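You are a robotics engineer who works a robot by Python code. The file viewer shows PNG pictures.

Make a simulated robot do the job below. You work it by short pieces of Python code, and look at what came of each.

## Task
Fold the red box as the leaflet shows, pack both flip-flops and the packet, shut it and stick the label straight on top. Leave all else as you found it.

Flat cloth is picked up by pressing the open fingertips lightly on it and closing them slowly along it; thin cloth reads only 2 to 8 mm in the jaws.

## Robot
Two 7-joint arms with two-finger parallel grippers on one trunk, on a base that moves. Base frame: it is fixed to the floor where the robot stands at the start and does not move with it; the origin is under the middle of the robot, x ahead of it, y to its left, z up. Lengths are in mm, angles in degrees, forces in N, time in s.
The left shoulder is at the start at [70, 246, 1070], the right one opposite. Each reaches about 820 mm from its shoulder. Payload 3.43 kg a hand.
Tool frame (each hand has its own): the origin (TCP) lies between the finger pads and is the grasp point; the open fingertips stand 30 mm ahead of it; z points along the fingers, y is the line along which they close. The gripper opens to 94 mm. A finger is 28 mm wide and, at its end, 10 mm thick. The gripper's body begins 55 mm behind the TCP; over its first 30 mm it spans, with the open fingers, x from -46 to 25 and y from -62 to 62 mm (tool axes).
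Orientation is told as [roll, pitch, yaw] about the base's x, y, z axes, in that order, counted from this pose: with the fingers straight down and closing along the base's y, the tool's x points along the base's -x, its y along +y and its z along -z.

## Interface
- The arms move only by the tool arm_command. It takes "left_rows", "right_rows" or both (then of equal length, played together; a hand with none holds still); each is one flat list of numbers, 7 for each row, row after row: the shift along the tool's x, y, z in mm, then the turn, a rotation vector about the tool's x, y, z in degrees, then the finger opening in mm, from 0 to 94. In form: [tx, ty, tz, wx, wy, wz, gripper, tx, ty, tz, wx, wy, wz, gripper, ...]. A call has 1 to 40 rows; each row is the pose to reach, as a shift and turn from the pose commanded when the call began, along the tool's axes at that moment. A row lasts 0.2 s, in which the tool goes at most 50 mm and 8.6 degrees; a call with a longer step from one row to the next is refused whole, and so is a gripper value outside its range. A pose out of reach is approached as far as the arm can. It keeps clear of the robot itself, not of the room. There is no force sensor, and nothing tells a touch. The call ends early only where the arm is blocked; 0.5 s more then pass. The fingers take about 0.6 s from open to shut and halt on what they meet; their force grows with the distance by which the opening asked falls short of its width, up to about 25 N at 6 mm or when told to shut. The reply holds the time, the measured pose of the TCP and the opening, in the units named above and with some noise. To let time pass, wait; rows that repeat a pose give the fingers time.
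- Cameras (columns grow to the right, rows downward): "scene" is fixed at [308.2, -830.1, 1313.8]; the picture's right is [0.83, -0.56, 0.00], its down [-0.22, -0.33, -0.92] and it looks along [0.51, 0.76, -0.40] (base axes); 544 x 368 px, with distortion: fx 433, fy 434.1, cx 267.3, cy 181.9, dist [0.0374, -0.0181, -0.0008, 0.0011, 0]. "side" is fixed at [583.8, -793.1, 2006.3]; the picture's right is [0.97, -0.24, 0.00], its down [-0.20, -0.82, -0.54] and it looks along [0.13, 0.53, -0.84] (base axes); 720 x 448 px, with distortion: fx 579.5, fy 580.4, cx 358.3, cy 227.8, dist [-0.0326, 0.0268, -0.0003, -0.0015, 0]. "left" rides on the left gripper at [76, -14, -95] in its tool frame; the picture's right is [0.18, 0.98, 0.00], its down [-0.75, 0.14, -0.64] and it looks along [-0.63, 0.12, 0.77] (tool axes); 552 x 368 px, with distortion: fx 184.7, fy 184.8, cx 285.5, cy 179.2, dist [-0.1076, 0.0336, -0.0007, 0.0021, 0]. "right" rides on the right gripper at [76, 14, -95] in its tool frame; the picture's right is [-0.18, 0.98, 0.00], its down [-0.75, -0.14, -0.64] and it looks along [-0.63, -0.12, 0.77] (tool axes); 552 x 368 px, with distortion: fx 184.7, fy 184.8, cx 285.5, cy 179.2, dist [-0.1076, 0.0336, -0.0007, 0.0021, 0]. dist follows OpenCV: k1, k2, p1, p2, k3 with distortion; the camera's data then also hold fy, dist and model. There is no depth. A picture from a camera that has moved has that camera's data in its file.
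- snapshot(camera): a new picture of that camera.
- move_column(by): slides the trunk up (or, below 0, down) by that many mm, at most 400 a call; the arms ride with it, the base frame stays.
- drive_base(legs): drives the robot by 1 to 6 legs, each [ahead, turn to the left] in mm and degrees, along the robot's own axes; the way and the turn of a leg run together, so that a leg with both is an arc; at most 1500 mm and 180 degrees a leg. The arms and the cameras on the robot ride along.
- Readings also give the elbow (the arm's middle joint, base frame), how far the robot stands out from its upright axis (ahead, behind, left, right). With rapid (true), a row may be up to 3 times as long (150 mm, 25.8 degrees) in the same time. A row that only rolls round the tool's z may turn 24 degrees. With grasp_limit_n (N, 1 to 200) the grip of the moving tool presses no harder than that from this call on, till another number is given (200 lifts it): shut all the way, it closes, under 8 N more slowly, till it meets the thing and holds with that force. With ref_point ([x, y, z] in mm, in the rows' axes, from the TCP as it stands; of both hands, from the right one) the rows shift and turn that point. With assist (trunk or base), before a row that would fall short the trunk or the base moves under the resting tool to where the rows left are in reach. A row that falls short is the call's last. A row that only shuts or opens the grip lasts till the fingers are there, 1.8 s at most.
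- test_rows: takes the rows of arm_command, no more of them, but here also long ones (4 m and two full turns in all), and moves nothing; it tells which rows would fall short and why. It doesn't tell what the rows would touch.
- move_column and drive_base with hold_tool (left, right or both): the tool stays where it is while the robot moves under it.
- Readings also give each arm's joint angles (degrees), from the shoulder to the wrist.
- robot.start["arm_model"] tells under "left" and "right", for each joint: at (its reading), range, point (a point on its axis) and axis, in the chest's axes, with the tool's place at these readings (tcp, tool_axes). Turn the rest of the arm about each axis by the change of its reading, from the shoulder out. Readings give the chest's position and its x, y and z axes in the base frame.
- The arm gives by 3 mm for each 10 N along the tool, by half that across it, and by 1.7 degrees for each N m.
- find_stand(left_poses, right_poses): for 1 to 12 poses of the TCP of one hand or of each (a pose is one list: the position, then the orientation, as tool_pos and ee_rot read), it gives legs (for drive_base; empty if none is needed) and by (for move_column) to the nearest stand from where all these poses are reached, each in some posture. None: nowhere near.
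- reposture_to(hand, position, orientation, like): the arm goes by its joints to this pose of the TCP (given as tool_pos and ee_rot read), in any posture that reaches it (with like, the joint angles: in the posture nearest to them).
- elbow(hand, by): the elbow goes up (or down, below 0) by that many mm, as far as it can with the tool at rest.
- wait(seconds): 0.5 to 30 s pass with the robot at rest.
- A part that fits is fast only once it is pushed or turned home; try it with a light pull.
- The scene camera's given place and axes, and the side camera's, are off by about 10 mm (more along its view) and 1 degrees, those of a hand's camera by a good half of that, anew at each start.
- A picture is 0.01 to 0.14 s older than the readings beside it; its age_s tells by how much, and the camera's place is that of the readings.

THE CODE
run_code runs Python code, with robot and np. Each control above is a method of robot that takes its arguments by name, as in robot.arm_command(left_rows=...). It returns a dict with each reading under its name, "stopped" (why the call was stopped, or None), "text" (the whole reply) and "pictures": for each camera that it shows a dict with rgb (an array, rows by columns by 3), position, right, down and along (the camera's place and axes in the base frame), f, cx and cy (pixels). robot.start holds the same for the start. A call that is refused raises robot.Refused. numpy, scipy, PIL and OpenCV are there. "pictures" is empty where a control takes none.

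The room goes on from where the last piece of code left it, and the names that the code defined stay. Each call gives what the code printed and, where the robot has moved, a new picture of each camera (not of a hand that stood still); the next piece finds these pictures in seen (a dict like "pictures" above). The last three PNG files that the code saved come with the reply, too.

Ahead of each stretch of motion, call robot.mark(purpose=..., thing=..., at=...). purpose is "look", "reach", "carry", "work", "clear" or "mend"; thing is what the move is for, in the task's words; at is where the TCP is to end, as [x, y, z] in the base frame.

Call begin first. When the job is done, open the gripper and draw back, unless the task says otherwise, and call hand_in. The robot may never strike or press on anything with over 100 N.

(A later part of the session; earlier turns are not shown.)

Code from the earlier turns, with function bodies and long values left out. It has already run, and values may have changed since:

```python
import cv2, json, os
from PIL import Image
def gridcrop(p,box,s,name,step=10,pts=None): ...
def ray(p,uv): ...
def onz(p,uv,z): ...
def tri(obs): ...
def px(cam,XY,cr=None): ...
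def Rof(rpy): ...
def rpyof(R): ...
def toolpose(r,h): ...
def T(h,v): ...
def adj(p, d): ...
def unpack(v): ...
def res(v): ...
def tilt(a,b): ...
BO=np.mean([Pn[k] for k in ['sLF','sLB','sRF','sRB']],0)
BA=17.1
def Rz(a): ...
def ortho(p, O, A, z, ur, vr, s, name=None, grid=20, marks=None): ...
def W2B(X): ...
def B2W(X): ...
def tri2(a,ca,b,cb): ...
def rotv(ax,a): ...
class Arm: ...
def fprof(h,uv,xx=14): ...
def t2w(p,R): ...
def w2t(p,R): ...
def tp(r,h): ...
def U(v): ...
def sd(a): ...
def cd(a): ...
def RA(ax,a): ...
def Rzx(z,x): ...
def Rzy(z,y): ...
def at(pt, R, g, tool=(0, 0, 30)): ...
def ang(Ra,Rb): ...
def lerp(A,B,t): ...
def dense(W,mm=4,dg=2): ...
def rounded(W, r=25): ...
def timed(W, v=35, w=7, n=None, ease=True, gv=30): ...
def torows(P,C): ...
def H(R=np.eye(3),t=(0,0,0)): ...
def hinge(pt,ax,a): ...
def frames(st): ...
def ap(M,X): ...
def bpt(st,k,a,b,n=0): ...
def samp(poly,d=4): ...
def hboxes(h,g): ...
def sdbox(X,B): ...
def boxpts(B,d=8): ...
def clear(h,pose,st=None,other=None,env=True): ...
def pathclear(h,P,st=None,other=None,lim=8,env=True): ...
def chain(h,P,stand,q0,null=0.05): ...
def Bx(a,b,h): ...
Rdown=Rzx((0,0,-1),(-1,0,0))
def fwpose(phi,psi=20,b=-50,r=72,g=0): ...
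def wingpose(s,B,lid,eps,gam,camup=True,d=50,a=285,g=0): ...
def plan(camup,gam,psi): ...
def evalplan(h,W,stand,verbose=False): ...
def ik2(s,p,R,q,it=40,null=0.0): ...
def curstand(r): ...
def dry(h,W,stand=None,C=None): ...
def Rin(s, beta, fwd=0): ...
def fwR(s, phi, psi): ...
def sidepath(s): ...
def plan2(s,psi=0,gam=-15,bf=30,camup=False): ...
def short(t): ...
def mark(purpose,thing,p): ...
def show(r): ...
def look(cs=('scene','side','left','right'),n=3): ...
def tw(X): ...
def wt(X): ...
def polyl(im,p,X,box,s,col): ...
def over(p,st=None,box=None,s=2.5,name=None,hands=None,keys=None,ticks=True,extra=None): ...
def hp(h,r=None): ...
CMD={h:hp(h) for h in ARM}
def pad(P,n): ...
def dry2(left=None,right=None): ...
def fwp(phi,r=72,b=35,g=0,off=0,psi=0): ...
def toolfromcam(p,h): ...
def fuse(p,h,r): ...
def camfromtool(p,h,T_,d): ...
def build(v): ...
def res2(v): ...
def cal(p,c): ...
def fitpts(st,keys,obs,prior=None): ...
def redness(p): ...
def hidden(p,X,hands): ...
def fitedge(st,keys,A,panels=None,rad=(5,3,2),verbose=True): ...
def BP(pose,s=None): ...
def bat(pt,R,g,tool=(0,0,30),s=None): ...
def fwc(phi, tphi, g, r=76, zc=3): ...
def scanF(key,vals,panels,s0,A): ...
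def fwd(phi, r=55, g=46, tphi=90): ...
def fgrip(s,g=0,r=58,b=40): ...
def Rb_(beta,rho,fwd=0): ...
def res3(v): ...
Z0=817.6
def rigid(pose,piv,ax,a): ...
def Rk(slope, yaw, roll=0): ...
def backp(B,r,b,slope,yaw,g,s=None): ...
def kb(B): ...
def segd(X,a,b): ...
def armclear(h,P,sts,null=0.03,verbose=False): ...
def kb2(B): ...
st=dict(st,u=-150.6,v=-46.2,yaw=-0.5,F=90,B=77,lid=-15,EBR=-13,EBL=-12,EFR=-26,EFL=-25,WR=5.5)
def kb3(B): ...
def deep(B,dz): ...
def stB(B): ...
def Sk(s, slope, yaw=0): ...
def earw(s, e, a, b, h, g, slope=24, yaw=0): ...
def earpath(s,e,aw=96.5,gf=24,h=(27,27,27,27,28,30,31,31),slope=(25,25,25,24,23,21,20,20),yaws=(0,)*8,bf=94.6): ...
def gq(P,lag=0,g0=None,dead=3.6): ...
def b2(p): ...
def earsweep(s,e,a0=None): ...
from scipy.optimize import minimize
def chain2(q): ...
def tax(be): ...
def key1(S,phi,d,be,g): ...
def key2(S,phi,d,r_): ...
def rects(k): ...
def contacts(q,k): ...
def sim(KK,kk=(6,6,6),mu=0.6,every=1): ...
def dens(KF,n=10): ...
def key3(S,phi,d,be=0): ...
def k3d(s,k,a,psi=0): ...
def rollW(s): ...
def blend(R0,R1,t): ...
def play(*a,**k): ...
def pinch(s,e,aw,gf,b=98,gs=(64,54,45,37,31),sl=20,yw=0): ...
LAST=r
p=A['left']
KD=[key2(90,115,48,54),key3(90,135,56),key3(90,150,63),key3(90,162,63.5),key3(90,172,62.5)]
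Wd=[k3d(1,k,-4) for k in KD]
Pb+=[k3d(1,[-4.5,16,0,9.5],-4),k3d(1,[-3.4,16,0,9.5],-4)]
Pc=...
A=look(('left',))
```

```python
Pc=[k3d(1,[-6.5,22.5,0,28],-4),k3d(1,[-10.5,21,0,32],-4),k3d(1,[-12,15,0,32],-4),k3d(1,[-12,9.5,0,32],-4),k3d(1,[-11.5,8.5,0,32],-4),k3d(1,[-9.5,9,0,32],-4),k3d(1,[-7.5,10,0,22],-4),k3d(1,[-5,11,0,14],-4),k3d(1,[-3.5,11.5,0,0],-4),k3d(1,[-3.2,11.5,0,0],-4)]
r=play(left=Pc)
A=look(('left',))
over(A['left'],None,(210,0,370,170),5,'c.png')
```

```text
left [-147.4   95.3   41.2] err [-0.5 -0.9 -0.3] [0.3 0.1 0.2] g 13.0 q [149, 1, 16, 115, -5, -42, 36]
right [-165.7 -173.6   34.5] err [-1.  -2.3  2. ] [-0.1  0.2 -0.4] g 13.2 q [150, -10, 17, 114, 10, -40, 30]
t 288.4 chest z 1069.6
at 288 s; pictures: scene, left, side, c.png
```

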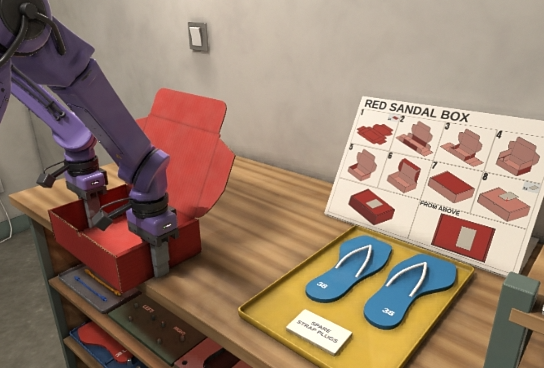

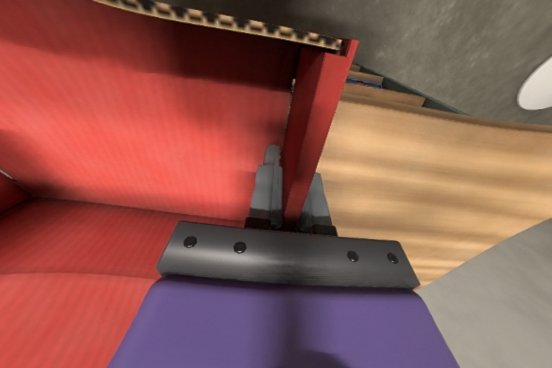

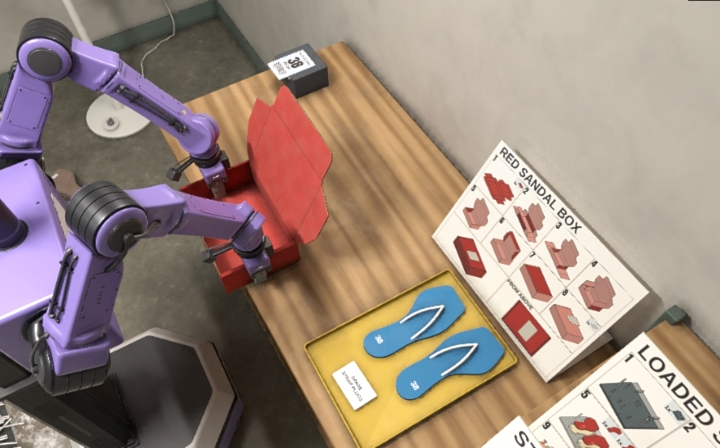

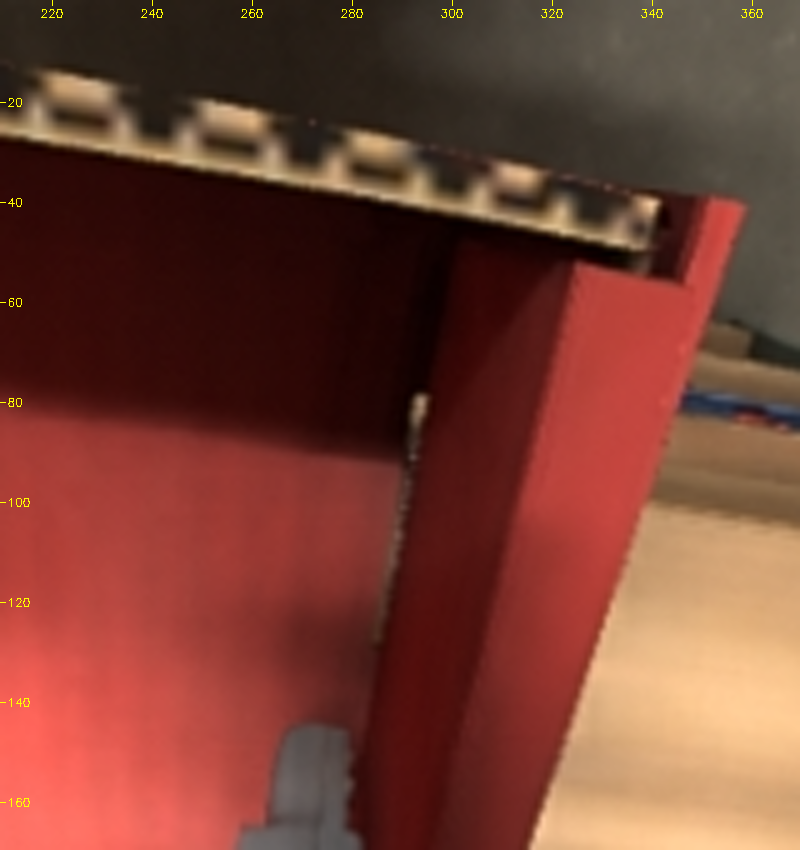

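```python
Pc=[k3d(1,[-3.4,h_,0,9.5],-4) for h_ in (10,6,2,-1,-2,-2)]
r=play(left=Pc)
A=look(('left',))
over(A['left'],None,(210,0,370,170),5,'c.png')
```

```text
left [-147.5   96.7   35.1] err [-0.6  0.7  7.1] [ 0.1 -0.5  0.3] g 13.6 q [148, 0, 16, 115, -5, -40, 35]
right [-165.9 -173.5   34.6] err [-1.2 -2.2  2.1] [-0.1  0.1 -0.4] g 13.3 q [150, -10, 17, 114, 10, -40, 30]
t 290.2 chest z 1071.0
at 290 s; pictures: scene, left, side, c.png
```

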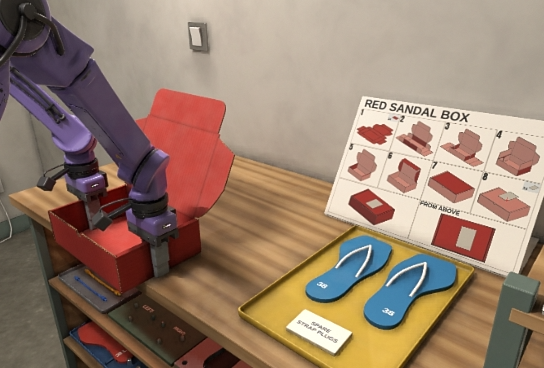

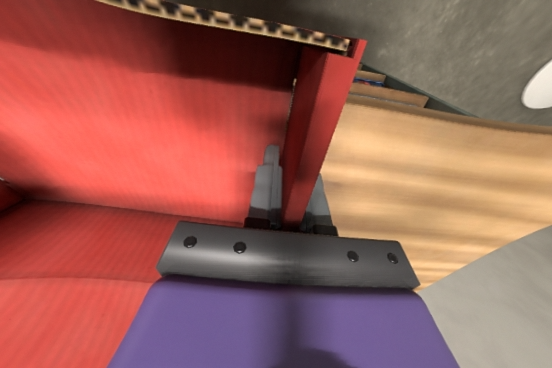

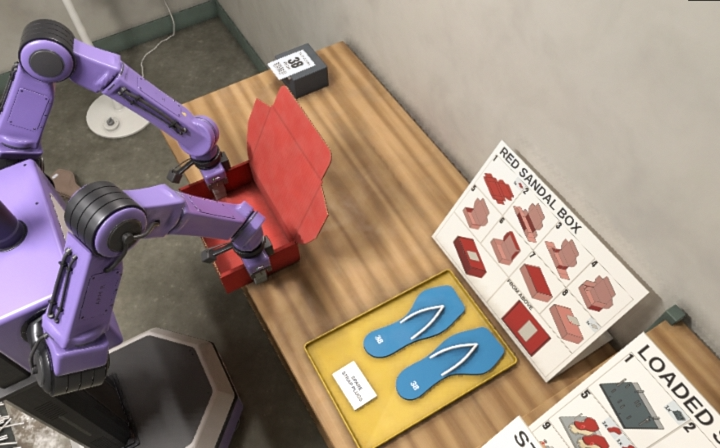

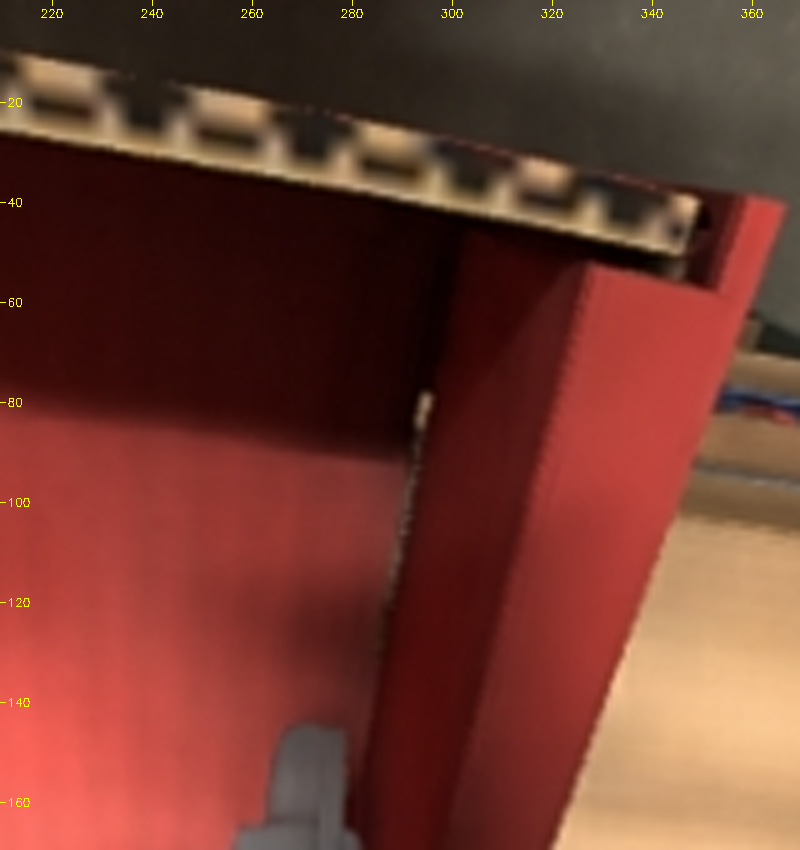

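```python
L0_=(np.array([-147.3,96.5,35.1]),CMD['left'][1],9.5); R0_=(np.array([-165.4,-173.0,34.8]),CMD['right'][1],0)
c0=np.array([st['u'],st['v'],0]); c1=np.array([-98,-52,0.])
def mv(p,t,dz): q=rigid(p,c0,(0,0,1),2.4*t); return (q[0]+(c1-c0)*t+[0,0,dz],q[1],q[2])
TT=[(0,-2),(0,3),(0.12,6),(0.38,7),(0.66,7),(0.9,5.5),(1,2.5),(1,-1.5),(1,-1.5)]
PL_=[mv(L0_,*x) for x in TT]; PR_=[mv(R0_,*x) for x in TT]
print(dry2(PL_,PR_))
mark('carry','red box',PR_[-1][0])
r=play(left=PL_,right=PR_)
st.update(u=-98,v=-52,yaw=0,SL=89,PL=90,IL=91)
l_,r_=PL_[-1],PR_[-1]
mark('clear','red box',r_[0]+[0,0,15])
r=play(left=[(l_[0]+[0,0,2],l_[1],30),(l_[0]+[0,0,15],l_[1],34)],right=[(r_[0]+[0,0,2],r_[1],30),(r_[0]+[0,0,15],r_[1],34)])
A=look()
over(A['left'],None,(210,0,370,170),5,'c.png')
over(A['right'],None,(190,0,350,170),5,'d.png')
s1=fitedge(st,['u','v','yaw','B','lid'],{c:A[c] for c in ('scene','side')},panels=['T','WR','WL','F'],rad=(5,3,2))
over(A['scene'],s1,(40,70,300,310),3.6,'b.png')
```

```text
every row is in reach
left [-103.1   81.2   35.9] err [-0.7 -0.9  2.3] [ 0.  -0.1  0.3] g 13.6 q [142, -1, 16, 104, -2, -46, 37]
right [-108.  -188.2   35.2] err [ 1.3 -0.2  1.9] [ 0.1 -0.1 -0.2] g 13.3 q [143, -8, 13, 102, 9, -46, 27]
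t 292.1 chest z 1070.8
left [-103.5   82.4   47.9] err [-1.1  0.4 -0.7] [ 0.  -0.1  0.3] g 33.7 q [144, -1, 16, 104, -1, -48, 38]
right [-108.3 -189.8   48. ] err [ 0.9 -1.8 -0.3] [ 0.1 -0.1 -0.2] g 34.2 q [145, -8, 14, 103, 10, -48, 28]
t 293.7 chest z 1070.7
edge {'u': (-99.2, 0.4), 'v': (-51.0, 0.4), 'yaw': (0.4, 0.1), 'B': (90.9, 0.5), 'lid': (-29.2, 0.6)} n [148, 149] med 0.25
at 294 s; pictures: scene, right, left, side, c.png, d.png, b.png
```

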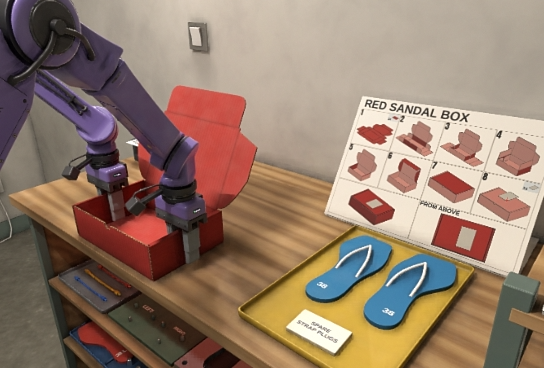

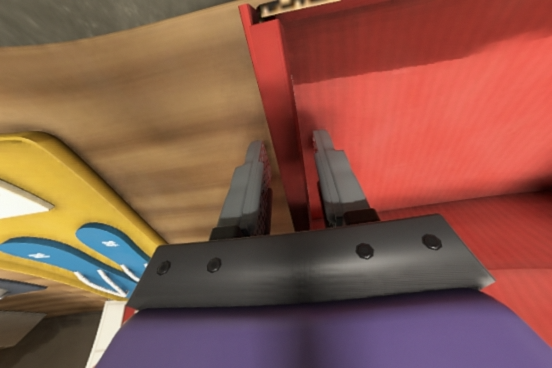

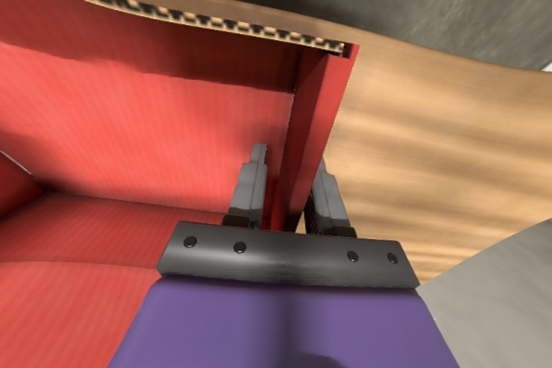

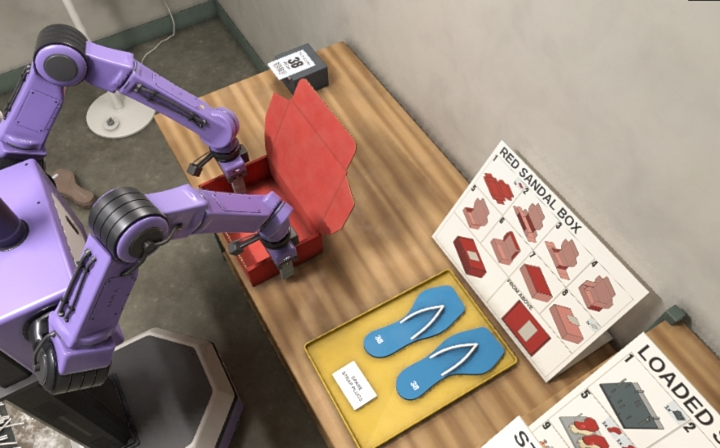

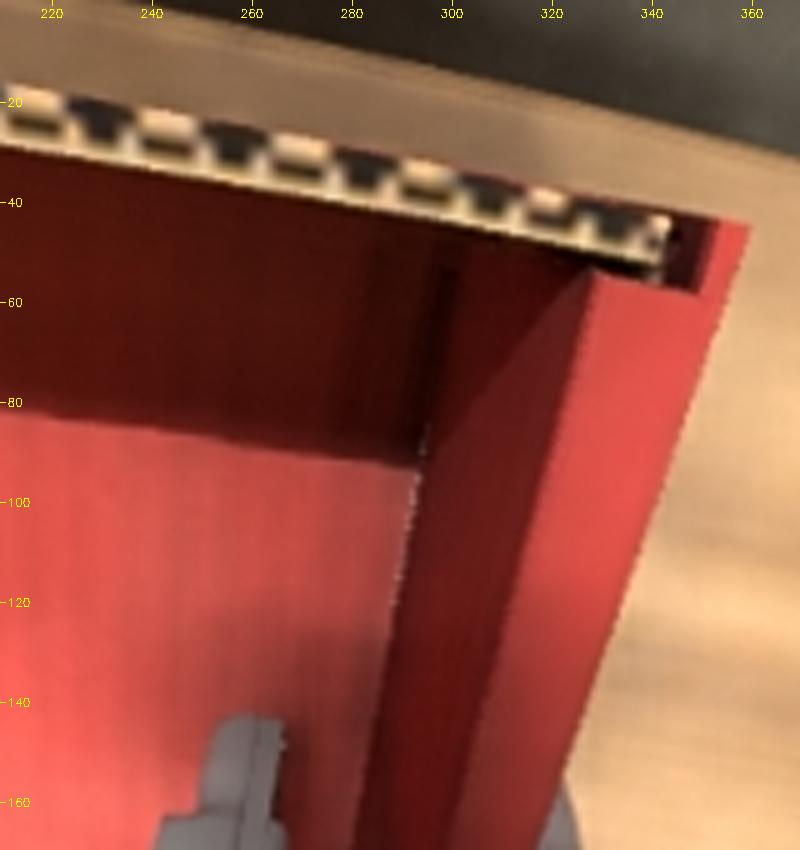

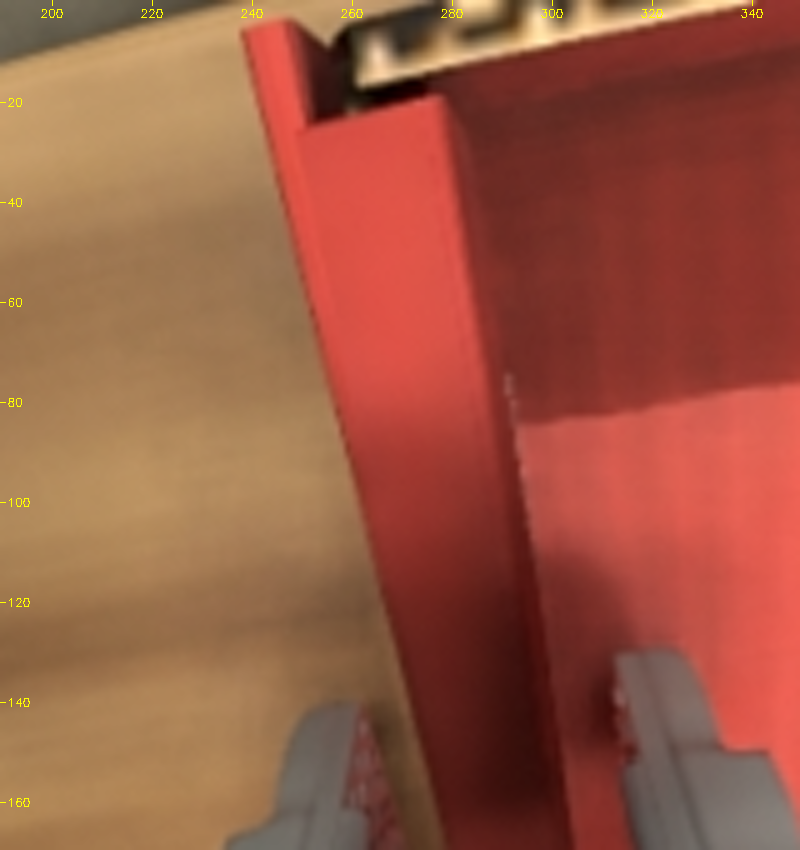

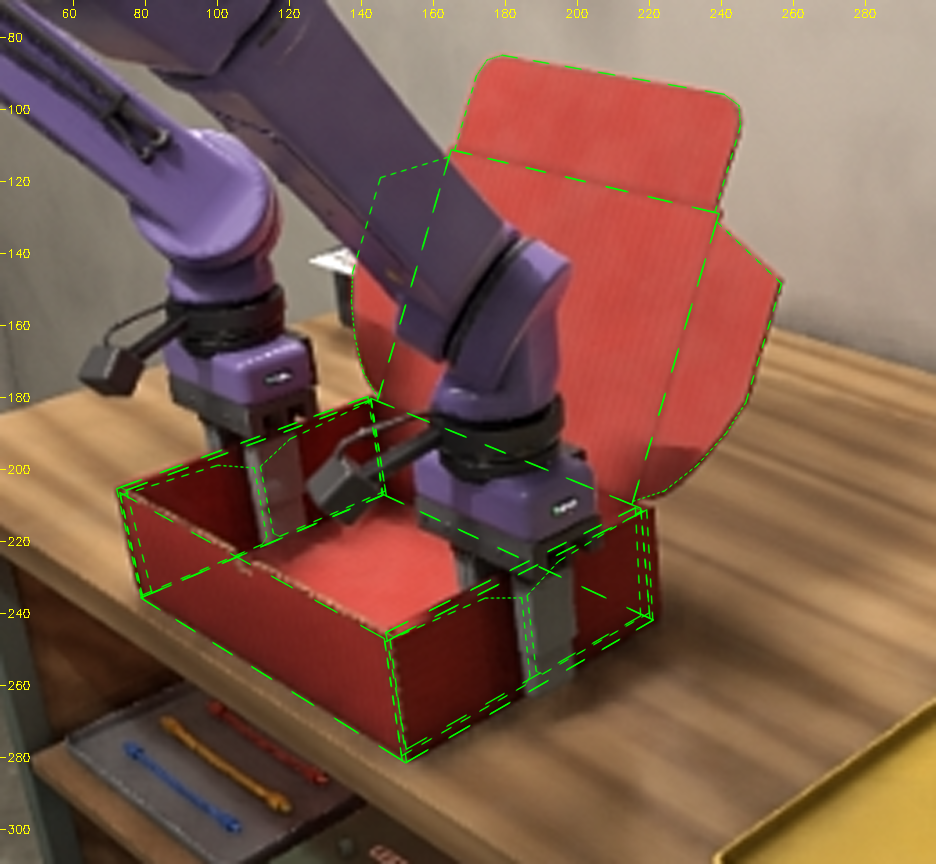

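```python
st.update(u=-99,v=-51.2,yaw=0.35,B=90.5,lid=-29)
A=look(('scene','side'),6)
UR=(-170,230); VR=(-660,-370)
ims=[ortho(A[c],BO,BA,Z0+12,UR,VR,2.4,None) for c in ('side','scene')]
Image.fromarray(np.hstack(ims)).save('a.png')
```

```text
at 294 s; pictures: a.png
```

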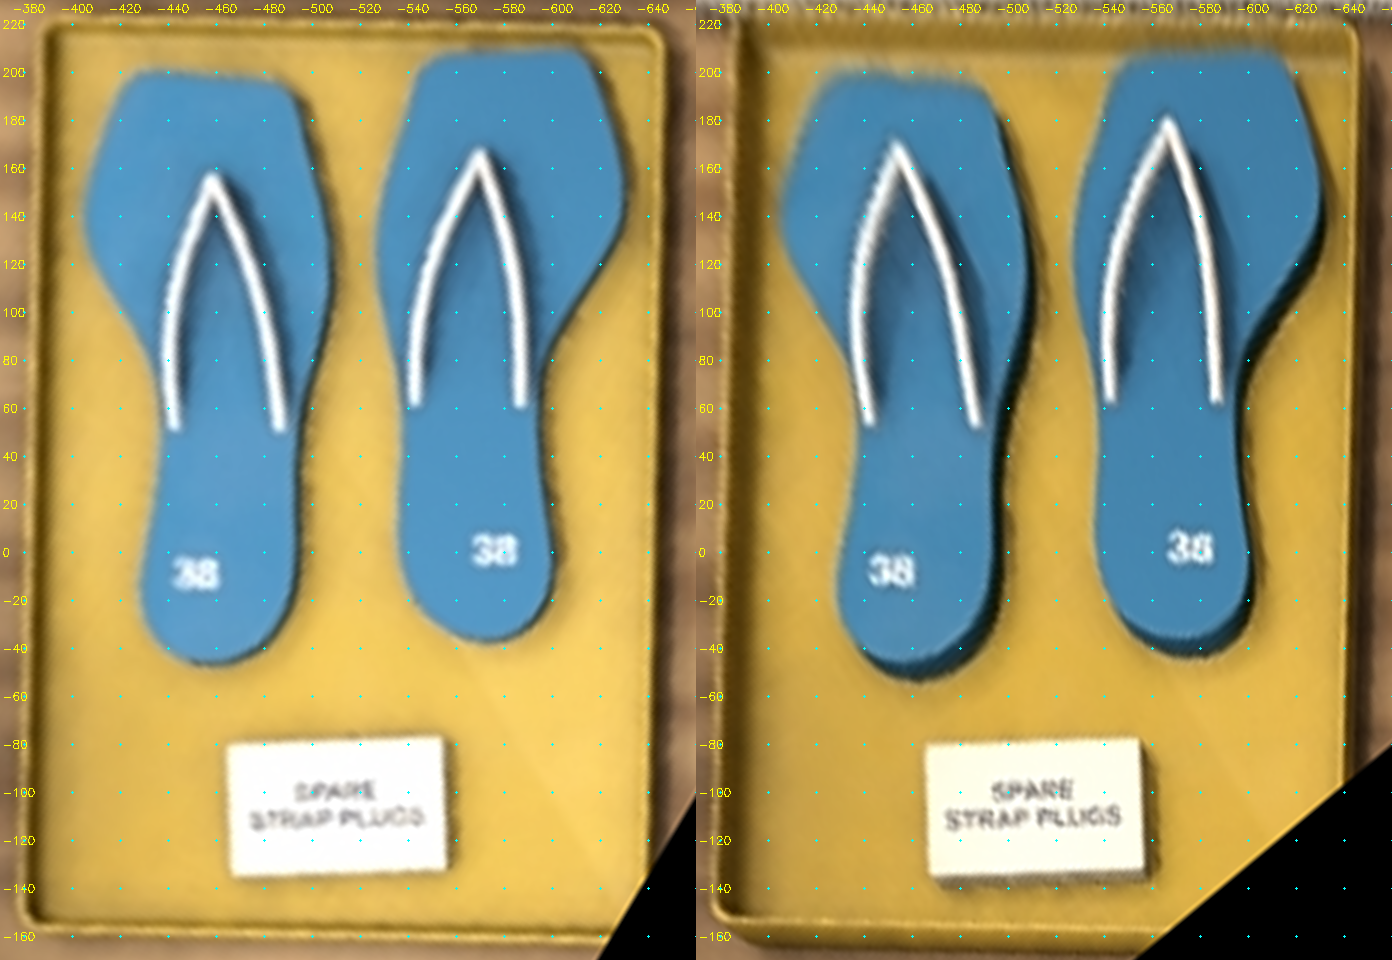

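```python
S_=3
im=ortho(A['side'],BO,BA,Z0+12,UR,VR,S_,None,grid=0).astype(float)
blue=((im[...,2]-im[...,0])>15)&(im[...,2]>95)
white=(im.min(2)>170)
m=(blue|white).astype(np.uint8); m=cv2.morphologyEx(m,cv2.MORPH_CLOSE,np.ones((7,7),np.uint8))
cs,_=cv2.findContours(m,cv2.RETR_EXTERNAL,cv2.CHAIN_APPROX_NONE)
cs=sorted(cs,key=cv2.contourArea,reverse=True)[:3]
OUT=[np.c_[UR[1]-c[:,0,1]/S_,VR[1]-c[:,0,0]/S_] for c in cs]
FF=sorted(OUT[:2],key=lambda o:-o[:,1].mean()); PK=OUT[2]
for o in FF:
    M_=cv2.moments(o.astype(np.float32)); print('u',o[:,0].min().round(1),o[:,0].max().round(1),'v',o[:,1].min().round(1),o[:,1].max().round(1),'centroid',round(M_['m10']/M_['m00'],1),round(M_['m01']/M_['m00'],1))
    for u in range(int(o[:,0].min())+8,int(o[:,0].max()),12):
        q=o[np.abs(o[:,0]-u)<0.6,1]; print((u,round(q.max(),1),round(q.min(),1),round(q.max()-q.min(),1)),end=' ')
    print()
print(cv2.minAreaRect(PK.astype(np.float32)))
```

```text
u -46.3 200.3 v -507.3 -405.0 centroid 89.5 -460.0
(-38, np.float64(-437.0), np.float64(-479.3), np.float64(42.3)) (-26, np.float64(-430.3), np.float64(-488.0), np.float64(57.7)) (-14, np.float64(-428.7), np.float64(-491.7), np.float64(63.0)) (-2, np.float64(-430.3), np.float64(-493.0), np.float64(62.7)) (10, np.float64(-432.3), np.float64(-493.0), np.float64(60.7)) (22, np.float64(-434.7), np.float64(-493.0), np.float64(58.3)) (34, np.float64(-436.0), np.float64(-493.0), np.float64(57.0)) (46, np.float64(-437.0), np.float64(-494.0), np.float64(57.0)) (58, np.float64(-438.7), np.float64(-495.0), np.float64(56.3)) (70, np.float64(-436.7), np.float64(-498.0), np.float64(61.3)) (82, np.float64(-431.7), np.float64(-501.3), np.float64(69.7)) (94, np.float64(-425.7), np.float64(-504.3), np.float64(78.7)) (106, np.float64(-417.7), np.float64(-506.7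), np.float64(89.0)) (118, np.float64(-411.0), np.float64(-507.0), np.float64(96.0)) (130, np.float64(-406.3), np.float64(-507.0), np.float64(100.7)) (142, np.float64(-405.0), np.float64(-504.7), np.float64(99.7)) (154, np.float64(-407.0), np.float64(-501.7), np.float64(94.7)) (166, np.float64(-410.3), np.float64(-498.7), np.float64(88.3)) (178, np.float64(-414.7), np.float64(-496.0), np.float64(81.3)) (190, np.float64(-419.7), np.float64(-491.7), np.float64(72.0)) 
u -36.7 209.3 v -629.7 -526.7 centroid 99.6 -573.1
(-28, np.float64(-550.0), np.float64(-591.7), np.float64(41.7)) (-16, np.float64(-541.0), np.float64(-598.3), np.float64(57.3)) (-4, np.float64(-537.0), np.float64(-600.0), np.float64(63.0)) (8, np.float64(-536.0), np.float64(-598.7), np.float64(62.7)) (20, np.float64(-536.3), np.float64(-597.0), np.float64(60.7)) (32, np.float64(-537.0), np.float64(-595.3), np.float64(58.3)) (44, np.float64(-537.7), np.float64(-594.3), np.float64(56.7)) (56, np.float64(-537.7), np.float64(-594.0), np.float64(56.3)) (68, np.float64(-537.0), np.float64(-594.0), np.float64(57.0)) (80, np.float64(-534.7), np.float64(-596.0), np.float64(61.3)) (92, np.float64(-531.7), np.float64(-602.0), np.float64(70.3)) (104, np.float64(-529.0), np.float64(-609.3), np.float64(80.3)) (116, np.float64(-527.3), np.float64(-617.0), np.float64(89.7)) (128, np.float64(-526.7), np.float64(-624.3), np.float64(97.7)) (140, np.float64(-528.0), np.float64(-628.7), np.float64(100.7)) (152, np.float64(-530.0), np.float64(-629.7), np.float64(99.7)) (164, np.float64(-533.7), np.float64(-628.0), np.float64(94.3)) (176, np.float64(-537.3), np.float64(-625.3), np.float64(88.0)) (188, np.float64(-541.0), np.float64(-621.3), np.float64(80.3)) (200, np.float64(-545.0), np.float64(-617.0), np.float64(72.0)) 
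((-106.00621795654297, -510.060302734375), (55.54940414428711, 89.86426544189453), 1.8778936862945557)
at 294 s; pictures: none, as the robot has not moved
```

```python
GP=[np.array([44.,-465.3]),np.array([54.,-565.9])]   # grasp points (u,v) at the waists
LOC=[cv2.approxPolyDP((o-g).astype(np.float32)[:,None],0.3,True)[:,0].astype(float) for o,g in zip(FF,GP)]
def place(i,x,dense_=False):
    o=(FF[i]-GP[i])[::6] if dense_ else LOC[i]
    return o@Rz(x[2])[:2,:2].T+x[:2]
def sdist(poly,pts): c=poly.astype(np.float32)[:,None]; return np.array([-cv2.pointPolygonTest(c,(float(p[0]),float(p[1])),True) for p in pts])
def fing(x,g,t=10): 
    Q=np.array([(xx,sg*(g/2+yy)) for sg in (1,-1) for xx in (-14,-7,0,7,14) for yy in (0,t)]); return Q@Rz(x[2])[:2,:2].T+x[:2]
def evalL(x,first):
    X=[x[:3],x[3:]]; O=[place(i,X[i],True) for i in (0,1)]; al=np.vstack(O); sec=1-first
    gap=min(sdist(place(0,X[0]),O[1]).min(),sdist(place(1,X[1]),O[0]).min())
    fg=sdist(place(first,X[first]),fing(X[sec],63)).min()
    fw=89-np.abs(np.vstack([fing(X[i],63,17) for i in (0,1)])[:,0]).max()
    return dict(bmax=np.abs(al[:,1]).max(),back=89.8-al[:,0].max(),front=al[:,0].min()+89.8,gap=gap,fg=fg,fw=fw)
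def cost(x,first):
    e=evalL(x,first); h=lambda v:max(v,0)**2
    return 6*h(e['bmax']-123.6)+3*h(2.5-e['back'])+3*h(1.5-e['gap'])+2*h(1.5-e['fg'])+2*h(2.5-e['fw'])-e['front']
res={}
for nm,x0 in (('A: #1 back toe+v',[45,-33,90,-40,33,-90]),('B: #1 back toe-v',[40,33,-90,-45,-33,90]),('C: #2 back toe+v',[-45,33,-90,40,-33,90]),('D: #2 back toe-v',[-40,-33,90,45,33,-90])):
    first=0 if nm[0] in 'AB' else 1
    so=minimize(cost,np.array(x0,float),args=(first,),method='Powell',options=dict(maxfev=1500,xtol=0.1,ftol=1e-3))
    so=minimize(cost,so.x,args=(first,),method='Nelder-Mead',options=dict(maxfev=900,initial_simplex=np.vstack([so.x,so.x+2*np.eye(6)])))
    res[nm[0]]=so.x; print(nm,np.round(so.x,1),{k:round(float(v),1) for k,v in evalL(so.x,first).items()})
def drawL(x,first):
    im=np.full((400,560,3),255,np.uint8); f=lambda Q:np.c_[280-2*Q[:,1],200-2*Q[:,0]].astype(np.int32)
    cv2.polylines(im,[f(np.array([(90,129),(90,-129),(-90,-129),(-90,129)],float))],True,(200,0,0),1)
    for i in (0,1):
        X=x[3*i:3*i+3]; cv2.polylines(im,[f(place(i,X))],True,(0,90,200),2)
        for q in f(fing(X,63)): cv2.circle(im,tuple(int(t) for t in q),2,(0,0,0),-1)
    return im
Image.fromarray(np.vstack([np.hstack([drawL(res['A'],0),drawL(res['B'],0)]),np.hstack([drawL(res['C'],1),drawL(res['D'],1)])])).save('a.png')
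```

```text
A: #1 back toe+v [ 34.  -35.3  79.6 -42.4  30.6 -91.3] {'bmax': 124.1, 'back': -0.8, 'front': -18.6, 'gap': 1.3, 'fg': -3.8, 'fw': -2.2}
B: #1 back toe-v [ 44.2  35.3 -98.2 -45.7 -33.1  90. ] {'bmax': 123.9, 'back': -0.8, 'front': 4.9, 'gap': 1.4, 'fg': -4.9, 'fw': -5.2}
C: #2 back toe+v [-44.6  32.1 -89.7  43.1 -35.6  99.3] {'bmax': 124.1, 'back': -1.3, 'front': 3.5, 'gap': 1.9, 'fg': -5.0, 'fw': -4.2}
D: #2 back toe-v [-41.6 -28.6  95.1  39.   34.9 -80.5] {'bmax': 124.8, 'back': -0.8, 'front': -20.7, 'gap': 1.4, 'fg': -3.7, 'fw': -2.1}
at 294 s; pictures: a.png
```

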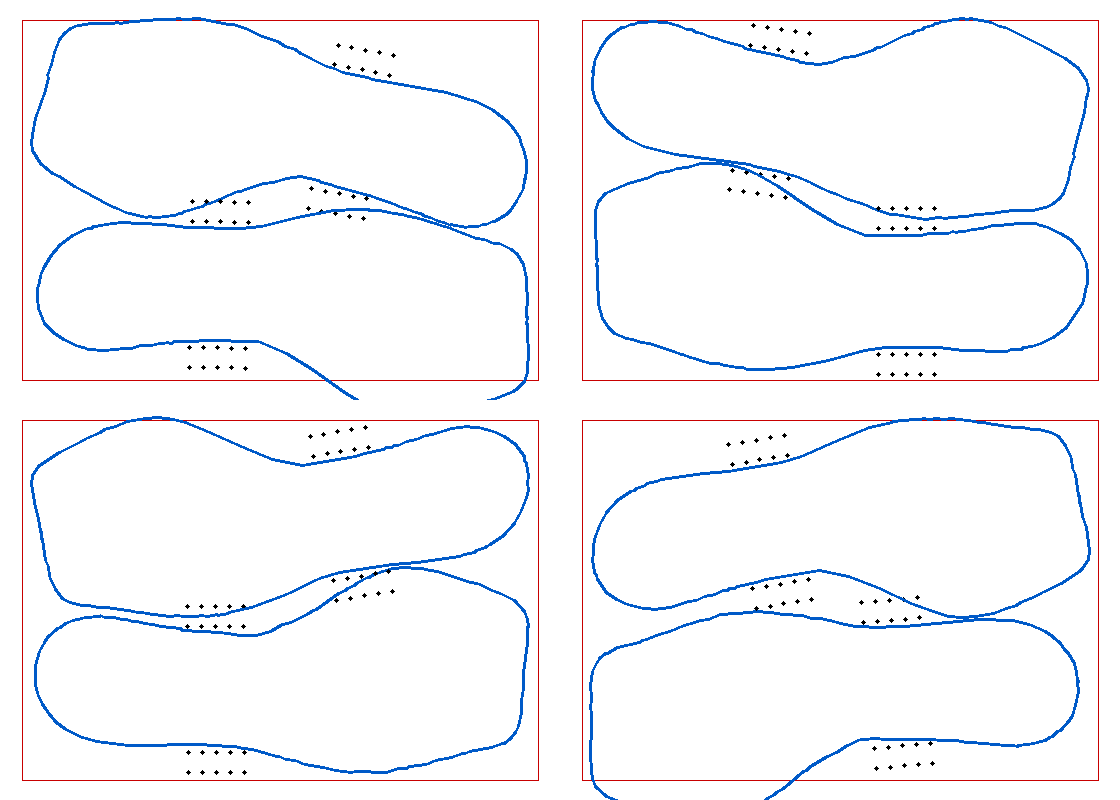

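```python
def lidf(L,s_=None):
    s_=s_ or st; H_=np.array([91+76*cd(s_['B']),0,1.2+76*sd(s_['B'])]); return H_,np.array([-sd(L),0,cd(L)]),np.array([-cd(L),0,-sd(L)])
def wingp(sg,L,W,g,r=128,s=36,eta=35,back=0):
    H_,er,n=lidf(L); sh=np.array([0,sg,0])*cd(W)+n*sd(W); z=-(sh*cd(eta)+er*sd(eta)); x=er*cd(eta)-sh*sd(eta)
    return bat(H_+er*r+np.array([0,sg*126.5,0])+sh*s-z*back,Rzx(z,x),g)
M=frames(dict(st,lid=20,WL=50)); print(ap(M['WL'],(167+128,126.5+36,0)), at((0,0,0),np.eye(3),0)[0], (lambda p:p[0]+30*p[1][:,2])(wingp(1,20.5,50,0)))
LW=[(-28.5,20),(-15,46),(0,70),(15,88),(28,96),(46,96)]
stand0=curstand(LAST); print(np.round(stand0,1))
for eta in (30,40):
  for dz in (100,150):
    stand=(stand0[0],stand0[1],stand0[2],stand0[3]+dz)
    for h,sg in (('left',1),('right',-1)):
        W_=[hp(h),(hp(h)[0]+[0,0,100],hp(h)[1],40),wingp(sg,-28.5,20,70,eta=eta,back=50)]+[wingp(sg,L,W,0,eta=eta) for L,W in LW]
        P_=timed(W_,30,7); Q,E=chain(h,P_,stand,LAST[h+'_joint angles'],0.03)
        print(eta,dz,h,'err',round(E.max(),1),'min',np.round(Q.min(0)).astype(int),'max',np.round(Q.max(0)).astype(int),'end',np.round(Q[-1]).astype(int))
```

```text
[-80.23539481  98.55777383 187.23326732] [  0.   0. -30.] [-80.23539481  98.55777383 187.43326732]
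[-595.2  -49.5   -1.3 1070.7]
30 100 left err 9.5 min [111 -21   7  60 -55 -95  36] max [149  59  44 139  60 162 129] end [112 -21  18 124 -38 162 111]
30 100 right err 0.0 min [  76  -10    7   53 -110 -100   25] max [146  57  50 137  70 162 131] end [  76   30   49  120 -110  155   56]
30 150 left err 0.0 min [  65   -6   10   59 -115  -91   35] max [140  62  53 135  58 159 124] end [  65   31   53  112 -115  154   58]
30 150 right err 0.0 min [  64  -12   10   52 -109  -95   24] max [138  60  59 133  65 146 126] end [  64   30   54  111 -109  145   65]
40 100 left err 0.0 min [ 115  -19    3   50  -30 -101   36] max [155  40  35 139  58 152 138] end [115 -19  21 129 -30 152 119]
40 100 right err 0.0 min [ 114  -16    4   41  -36 -106   25] max [152  40  39 137  64 151 141] end [114 -16  22 127 -36 151 115]
40 150 left err 0.0 min [103 -17   6  50 -45 -96  35] max [145  46  38 136  54 162 133] end [103 -17  17 120 -44 162 108]
40 150 right err 0.0 min [ 102  -13    6   41  -53 -101   24] max [143  45  42 133  60 162 136] end [102 -13  19 119 -53 162 102]
at 294 s; pictures: none, as the robot has not moved
```

```python
def wingq(sg,L,W,th,g,r=126,s=42,eta=20,back=0,gcmd=None,centre=False):
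    H_,er,n=lidf(L); bv=np.array([0,sg,0.]); sh=bv*cd(W)+n*sd(W); out=bv*sd(W)-n*cd(W)
    st_=bv*cd(th)+n*sd(th); z=-(st_*cd(eta)+er*sd(eta)); x=er*cd(eta)-st_*sd(eta); yin=-bv*sd(th)+n*cd(th)
    c=H_+er*r+bv*126.5+sh*s
    tipc=(c if centre else c+out*3.4+yin*g/2)-x*14
    return bat(tipc-z*back,Rzx(z,x),g if gcmd is None else gcmd)
KW=[(-28.5,22,22,6.8),(-22,42,42,6.8),(-13,60,60,6.8),(-5,69,57,20),(6,82,48,32),(18,93,38,36),(30,97,31,36),(46,97,25,36)]
def wingW(sg): return [wingq(sg,*k,r=137,gcmd=0 if k[3]<7 else None) for k in KW]
for h,sg in (('left',1),('right',-1)):
    W_=[hp(h),(hp(h)[0]+[0,0,100],hp(h)[1],40),wingq(sg,-28.5,22,22,70,r=137,back=45,centre=True)]
    P0=timed(W_,30,7); P_=P0+wingW(sg); Q,E=chain(h,P_,stand0,LAST[h+'_joint angles'],0.03)
    print(h,'err',round(E.max(),1)); print(np.round(Q[len(P0)-1:]).astype(int))
    for k,p in zip(KW,wingW(sg)): print(k,end=' '); pathclear(h,[(p[0],p[1],k[3])],dict(st,lid=k[0]+0.5,WL=k[1],WR=k[1]),lim=12)
```

```text
left err 0.0
[[ 138   30    9   72   60  -85  129]
 [ 135   27   11   74   61  -79  125]
 [ 157   23    3  103   61  -44  108]
 [ 165   40   16  124   64    6   73]
 [ 158   60   26  132   39   22   70]
 [ 150   75   29  138   19   18   68]
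 [ 129   86   41  139   -8    7   76]
 [  99   88   62  138 -115   11  161]
 [  94   86   57  133 -134   29  146]]
(-28.5, 22, 22, 6.8) left 1 clear: tip+/WL 0.1@0, fin+/WL 0.1@0, tip-/WL 4.2@0, fin-/WL 4.7@0
(-22, 42, 42, 6.8) left 1 clear: tip+/WL 0.6@0, fin+/WL 0.6@0, tip-/WL 3.8@0, fin-/WL 4.2@0
(-13, 60, 60, 6.8) left 1 clear: fin+/WL 1.1@0, tip+/WL 1.2@0, tip-/WL 3.4@0, fin-/WL 3.6@0
(-5, 69, 57, 20) left 1 clear: tip-/WL 3.3@0, fin-/WL 8.7@0, tip+/WL 9.2@0, fin+/WL 9.2@0
(6, 82, 48, 32) left 1 clear: tip-/WL 2.8@0
(18, 93, 38, 36) left 1 clear: tip-/WL 2.3@0, tip+/WL 11.0@0
(30, 97, 31, 36) left 1 clear: tip-/WL 2.1@0, tip+/WL 9.0@0
(46, 97, 25, 36) left 1 clear: tip-/WL 2.1@0, fin+/SL 7.5@0, fin+/PL 7.5@0, fin+/IL 8.1@0, tip+/WL 8.3@0, tip+/SL 11.7@0, tip+/PL 11.7@0, tip+/IL 11.8@0
right err 0.1
[[133  25  10  66  65 -89 130]
 [131  22  12  68  66 -83 126]
 [153  18   4  99  66 -49 108]
 [161  38  20 121  77   4  61]
 [149  59  34 129  43  20  66]
 [138  72  40 135  21  16  67]
 [108  82  63 136  -7   5  76]
 [ 20  80 145 135  -9  -6  59]
 [ 11  78 144 130  25 -21   8]]
(-28.5, 22, 22, 6.8) right 1 clear: tip-/WR 0.1@0, fin-/WR 0.1@0, tip+/WR 4.2@0, fin+/WR 4.7@0
(-22, 42, 42, 6.8) right 1 clear: tip-/WR 0.6@0, fin-/WR 0.6@0, tip+/WR 3.8@0, fin+/WR 4.2@0
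(-13, 60, 60, 6.8) right 1 clear: fin-/WR 1.1@0, tip-/WR 1.2@0, tip+/WR 3.4@0, fin+/WR 3.6@0
(-5, 69, 57, 20) right 1 clear: tip+/WR 3.4@0, fin+/WR 8.8@0, tip-/WR 9.2@0, fin-/WR 9.2@0
(6, 82, 48, 32) right 1 clear: tip+/WR 2.9@0
(18, 93, 38, 36) right 1 clear: tip+/WR 2.4@0, tip-/WR 11.0@0
(30, 97, 31, 36) right 1 clear: tip+/WR 2.3@0, tip-/WR 9.0@0
(46, 97, 25, 36) right 1 clear: tip+/WR 2.2@0, fin-/SR 7.5@0, fin-/PR 7.5@0, fin-/IR 8.1@0, tip-/WR 8.3@0, tip-/PR 11.6@0, tip-/SR 11.7@0, tip-/IR 11.8@0
at 294 s; pictures: none, as the robot has not moved
```

```python
def wingW(sg,KW): return [wingq(sg,L,W,th,g,r=137,s=(40 if g<7 else 43),eta=eta,gcmd=0 if g<7 else None) for L,W,th,g,eta in KW]
VAR={
'a':[(-28.5,24,24,6.8,32),(-26,40,40,6.8,32),(-22,56,56,6.8,32),(-15,66,50,22,32),(-3,80,36,34,30),(12,92,22,40,26),(28,97,12,40,22),(46,97,8,40,18)],
'b':[(-28.5,24,24,6.8,32),(-27,40,40,6.8,32),(-25,54,54,6.8,32),(-19,65,47,24,32),(-7,80,31,36,32),(10,92,15,40,30),(28,97,3,40,26),(46,97,-3,40,20)],
}
for nm,KW in VAR.items():
  for dz in (0,80):
    stand=(stand0[0],stand0[1],stand0[2],stand0[3]+dz)
    for h,sg in (('left',1),('right',-1)):
        W_=[hp(h),(hp(h)[0]+[0,0,100],hp(h)[1],40),wingq(sg,-28.5,24,24,70,r=137,s=40,eta=32,back=45,centre=True)]
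        P0=timed(W_,30,7); P_=P0+timed([P0[-1]]+wingW(sg,KW),12,4); Q,E=chain(h,P_,stand,LAST[h+'_joint angles'],0.03); Q=Q[len(P0):]
        print(nm,dz,h,'err',round(E.max(),1),'min',np.round(Q.min(0)).astype(int),'max',np.round(Q.max(0)).astype(int),'end',np.round(Q[-1]).astype(int),'step',np.abs(np.diff(Q,axis=0)).max().round())
  for k,p in zip(KW,wingW(1,KW)): print(k,end=' '); pathclear('left',[(p[0],p[1],k[3])],dict(st,lid=k[0]+0.5,WL=k[1],WR=k[1]),lim=12)
```

```text
a 0 left err 0.1 min [130   2  -2  63  19 -94  21] max [168  82  28 128  62 -23 141] end [130  82  28 126  24 -34  21] step 8.0
a 0 right err 0.0 min [131   0  -1  57  46 -98   8] max [165  68  20 125  64 -32 143] end [135  68  20 123  46 -41   8] step 7.0
a 80 left err 0.0 min [107   9   2  67  35 -85  -1] max [157  75  37 125  59 -16 130] end [107  74  37 119  42 -40  -1] step 8.0
a 80 right err 0.0 min [108   6   2  61  45 -90  -2] max [154  67  35 122  64 -21 132] end [108  67  35 116  48 -43  -2] step 8.0
(-28.5, 24, 24, 6.8, 32) left 1 clear: tip+/WL 0.1@0, fin+/WL 0.1@0, tip-/WL 4.2@0, fin-/WL 4.6@0
(-26, 40, 40, 6.8, 32) left 1 clear: tip+/WL 0.4@0, fin+/WL 0.5@0, tip-/WL 3.9@0, fin-/WL 4.3@0
(-22, 56, 56, 6.8, 32) left 1 clear: tip+/WL 1.0@0, fin+/WL 1.0@0, tip-/WL 3.5@0, fin-/WL 3.8@0
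(-15, 66, 50, 22, 32) left 1 clear: tip-/WL 3.4@0, tip+/WL 9.6@0, fin+/WL 9.7@0, fin-/WL 9.9@0
(-3, 80, 36, 34, 30) left 1 clear: tip-/WL 2.9@0
(12, 92, 22, 40, 26) left 1 clear: tip-/WL 2.4@0
(28, 97, 12, 40, 22) left 1 clear: tip-/WL 2.1@0
(46, 97, 8, 40, 18) left 1 clear: tip-/WL 2.1@0, tip+/PL 8.9@0, tip+/IL 8.9@0, tip+/SL 9.9@0
b 0 left err 0.0 min [135   2  -3  63  39 -94  18] max [166  63   7 124  60 -42 141] end [151  63   7 123  39 -43  18] step 6.0
b 0 right err 0.0 min [131   0  -1  57  43 -98  17] max [162  58  13 121  63 -45 142] end [144  58  13 120  43 -46  17] step 6.0
b 80 left err 0.0 min [124   8   1  67  33 -85  10] max [155  68  24 121  58 -32 130] end [124  68  24 118  33 -40  10] step 7.0
b 80 right err 0.0 min [122   4   2  61  41 -90   7] max [152  60  24 117  62 -36 132] end [122  60  24 115  41 -44   7] step 7.0
(-28.5, 24, 24, 6.8, 32) left 1 clear: tip+/WL 0.1@0, fin+/WL 0.1@0, tip-/WL 4.2@0, fin-/WL 4.6@0
(-27, 40, 40, 6.8, 32) left 1 clear: tip+/WL 0.5@0, fin+/WL 0.5@0, tip-/WL 3.9@0, fin-/WL 4.3@0
(-25, 54, 54, 6.8, 32) left 1 clear: tip+/WL 0.9@0, fin+/WL 0.9@0, tip-/WL 3.6@0, fin-/WL 3.8@0
(-19, 65, 47, 24, 32) left 1 clear: tip-/WL 3.5@0, fin-/WL 10.7@0, tip+/WL 10.8@0, fin+/WL 10.9@0
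(-7, 80, 31, 36, 32) left 1 clear: tip-/WL 2.9@0
(10, 92, 15, 40, 30) left 1 clear: tip-/WL 2.4@0
(28, 97, 3, 40, 26) left 1 clear: tip-/WL 1.5@0
(46, 97, -3, 40, 20) left 1 clear: tip-/WL 0.6@0, tip+/SL 9.7@0, tip+/PL 9.7@0, tip+/IL 10.8@0
at 294 s; pictures: none, as the robot has not moved
```

```python
KWv=[(-28.5,24,24,6.8,32),(-26.5,40,40,6.8,32),(-23,55,55,6.8,32),(-16,66,49,23,32),(-4,80,34,35,31),(11,92,20,40,27),(28,97,11,40,23),(46,97,7,40,18)]
GY=[-4.5,0.7]
def fing(x,g,t=10,gy=0): 
    Q=np.array([(xx,sg*(g/2+yy)) for sg in (1,-1) for xx in (-14,-7,0,7,14) for yy in (0,t)]); return Q@Rz(x[2]+gy)[:2,:2].T+x[:2]
def evalL(x,first=0):
    X=[x[:3],x[3:]]; O=[place(i,X[i],True) for i in (0,1)]; al=np.vstack(O); sec=1-first
    gap=min(sdist(place(0,X[0]),O[1]).min(),sdist(place(1,X[1]),O[0]).min())
    fw=87.6-np.abs(np.vstack([fing(X[i],64,17,GY[i]) for i in (0,1)])[:,0]).max()
    return dict(b0=np.abs(O[0][:,1]).max(),b1=np.abs(O[1][:,1]).max(),back=89.8-al[:,0].max(),front=al[:,0].min()+89.8,gap=gap,fw=fw)
def cost(x):
    e=evalL(x); h=lambda v:max(v,0)**2
    return 6*h(e['b0']-123.6)+6*h(e['b1']-123.6)+3*h(4-e['back'])+3*h(9-e['front'])+3*h(2-e['fw'])-e['gap']
so=minimize(cost,res['C']+[6,0,0,-6,0,0],method='Nelder-Mead',options=dict(maxfev=2500,initial_simplex=np.vstack([res['C']+[6,0,0,-6,0,0],res['C']+[6,0,0,-6,0,0]+2*np.eye(6)])))
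LAY=so.x; print(np.round(LAY,1),{k:round(float(v),1) for k,v in evalL(LAY).items()})
Image.fromarray(drawL(LAY,0)).save('a.png')
Lpark=wingq(1,-28.5,24,24,70,r=137,s=40,eta=32,back=48,centre=True)
l0=CMD['left']; r0=CMD['right']
Wl=[l0,(l0[0]+[0,0,75],l0[1],36),(l0[0]+[25,45,135],blend(l0[1],Lpark[1],0.35),50),(Lpark[0]+[-25,15,5],blend(l0[1],Lpark[1],0.9),66),Lpark]
PL_=gq(timed(rounded(Wl,30),36,7.5),0,34)
pre1=at((44,-465.3,48),Rz(GY[0])@Rdown,80)
Wr=[r0,(r0[0]+[0,0,78],r0[1],36),(r0[0]+[15,-70,105],r0[1],50),(pre1[0]+[-15,30,35],pre1[1],76),pre1]
PR_=gq(timed(rounded(Wr,30),40,7.5),0,34)
print(len(PL_),len(PR_),dry2(PL_,PR_))
pathclear('left',PL_,st,lim=14); pathclear('right',PR_,st,lim=14); Q=armclear('left',PL_,st)
```

```text
[-35.9  33.4 -90.8  35.3 -35.5  99.2] {'b0': 123.7, 'b1': 124.1, 'back': 6.1, 'front': 10.6, 'gap': -12.8, 'fw': 1.6}
21 12 every row is in reach
left 21 clear: fin+/SL 12.8@0, fin+/PL 12.8@0, tip+/SL 13.1@0, tip+/PL 13.1@1
right 12 clear: tip+/IR 9.7@1, tip+/PR 9.7@1, fin+/PR 10.4@0, fin+/IR 10.4@0, tip+/EBR 12.0@0, fin+/EBR 12.6@0, tip+/EFR 13.1@0, fin+/EFR 13.1@0
left forearm gap [118, 134, 137, 133, 130, 129, 130, 132, 134, 138, 144, 151, 159, 169, 179, 189, 199, 206, 207, 201, 198] ik err 0.0
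at 294 s; pictures: scene, side, a.png
```

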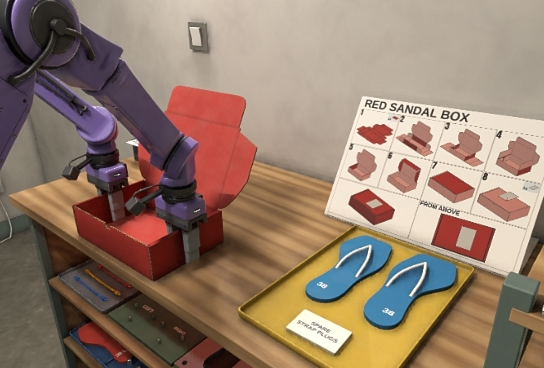

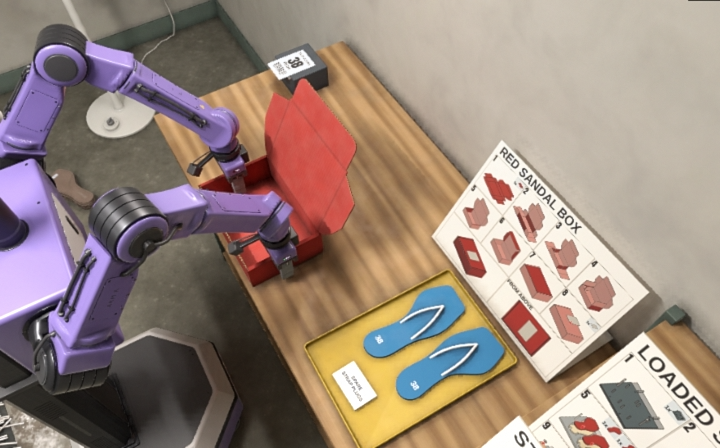

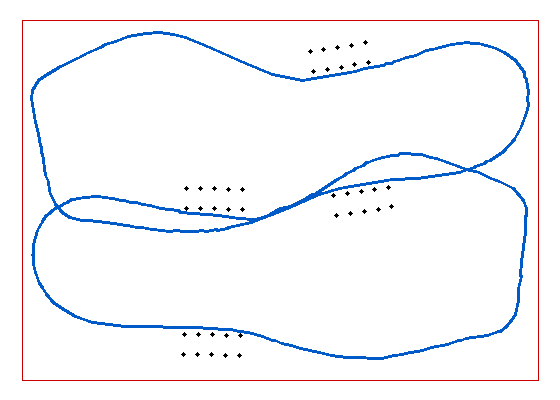

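```python
PR_=gq(timed(rounded(Wr,30),40,7.5,n=17),0,34)
mark('reach','flip-flop',PR_[-1][0])
r=play(left=PL_,right=PR_)
A=look()
s1=fitedge(st,['u','v','yaw','B','lid','WL','WR'],{c:A[c] for c in ('scene','side')},panels=['T','WR','WL','F'],rad=(5,3,2))
over(A['side'],s1,(170,60,400,300),3.8,'a.png')
ex=[np.c_[o[::8],np.full(len(o[::8]),12)] for o in FF]+[np.c_[PK[::8],np.full(len(PK[::8]),11)]]
over(A['right'],None,None,1.9,'c.png',extra=ex)
ortho(A['right'],BO,BA,Z0+12,(-150,110),(-620,-380),3.5,'d.png',marks=np.vstack([FF[0][::25],FF[1][::25],PK[::25]]));
```

```text
left [ 28.4 179.6 244.5] err [-0.3 -0.2 -1. ] [ 0.2  0.2 -0. ] g 69.5 q [136, 20, 4, 62, 63, -97, 141]
right [  44.5 -464.5   77.9] err [ 0.5  0.8 -0.1] [ 0.   0.  -0.2] g 80.5 q [117, 17, 2, 45, 15, -84, 16]
t 298.4 chest z 1070.2
edge {'u': (-99.4, 0.3), 'v': (-51.5, 0.9), 'yaw': (0.6, 0.2), 'B': (90.9, 0.5), 'lid': (-29.1, 0.7), 'WL': (-0.8, 1.1), 'WR': (6.0, 0.9)} n [105, 170] med 0.26
at 298 s; pictures: scene, right, left, side, a.png, c.png, d.png
```

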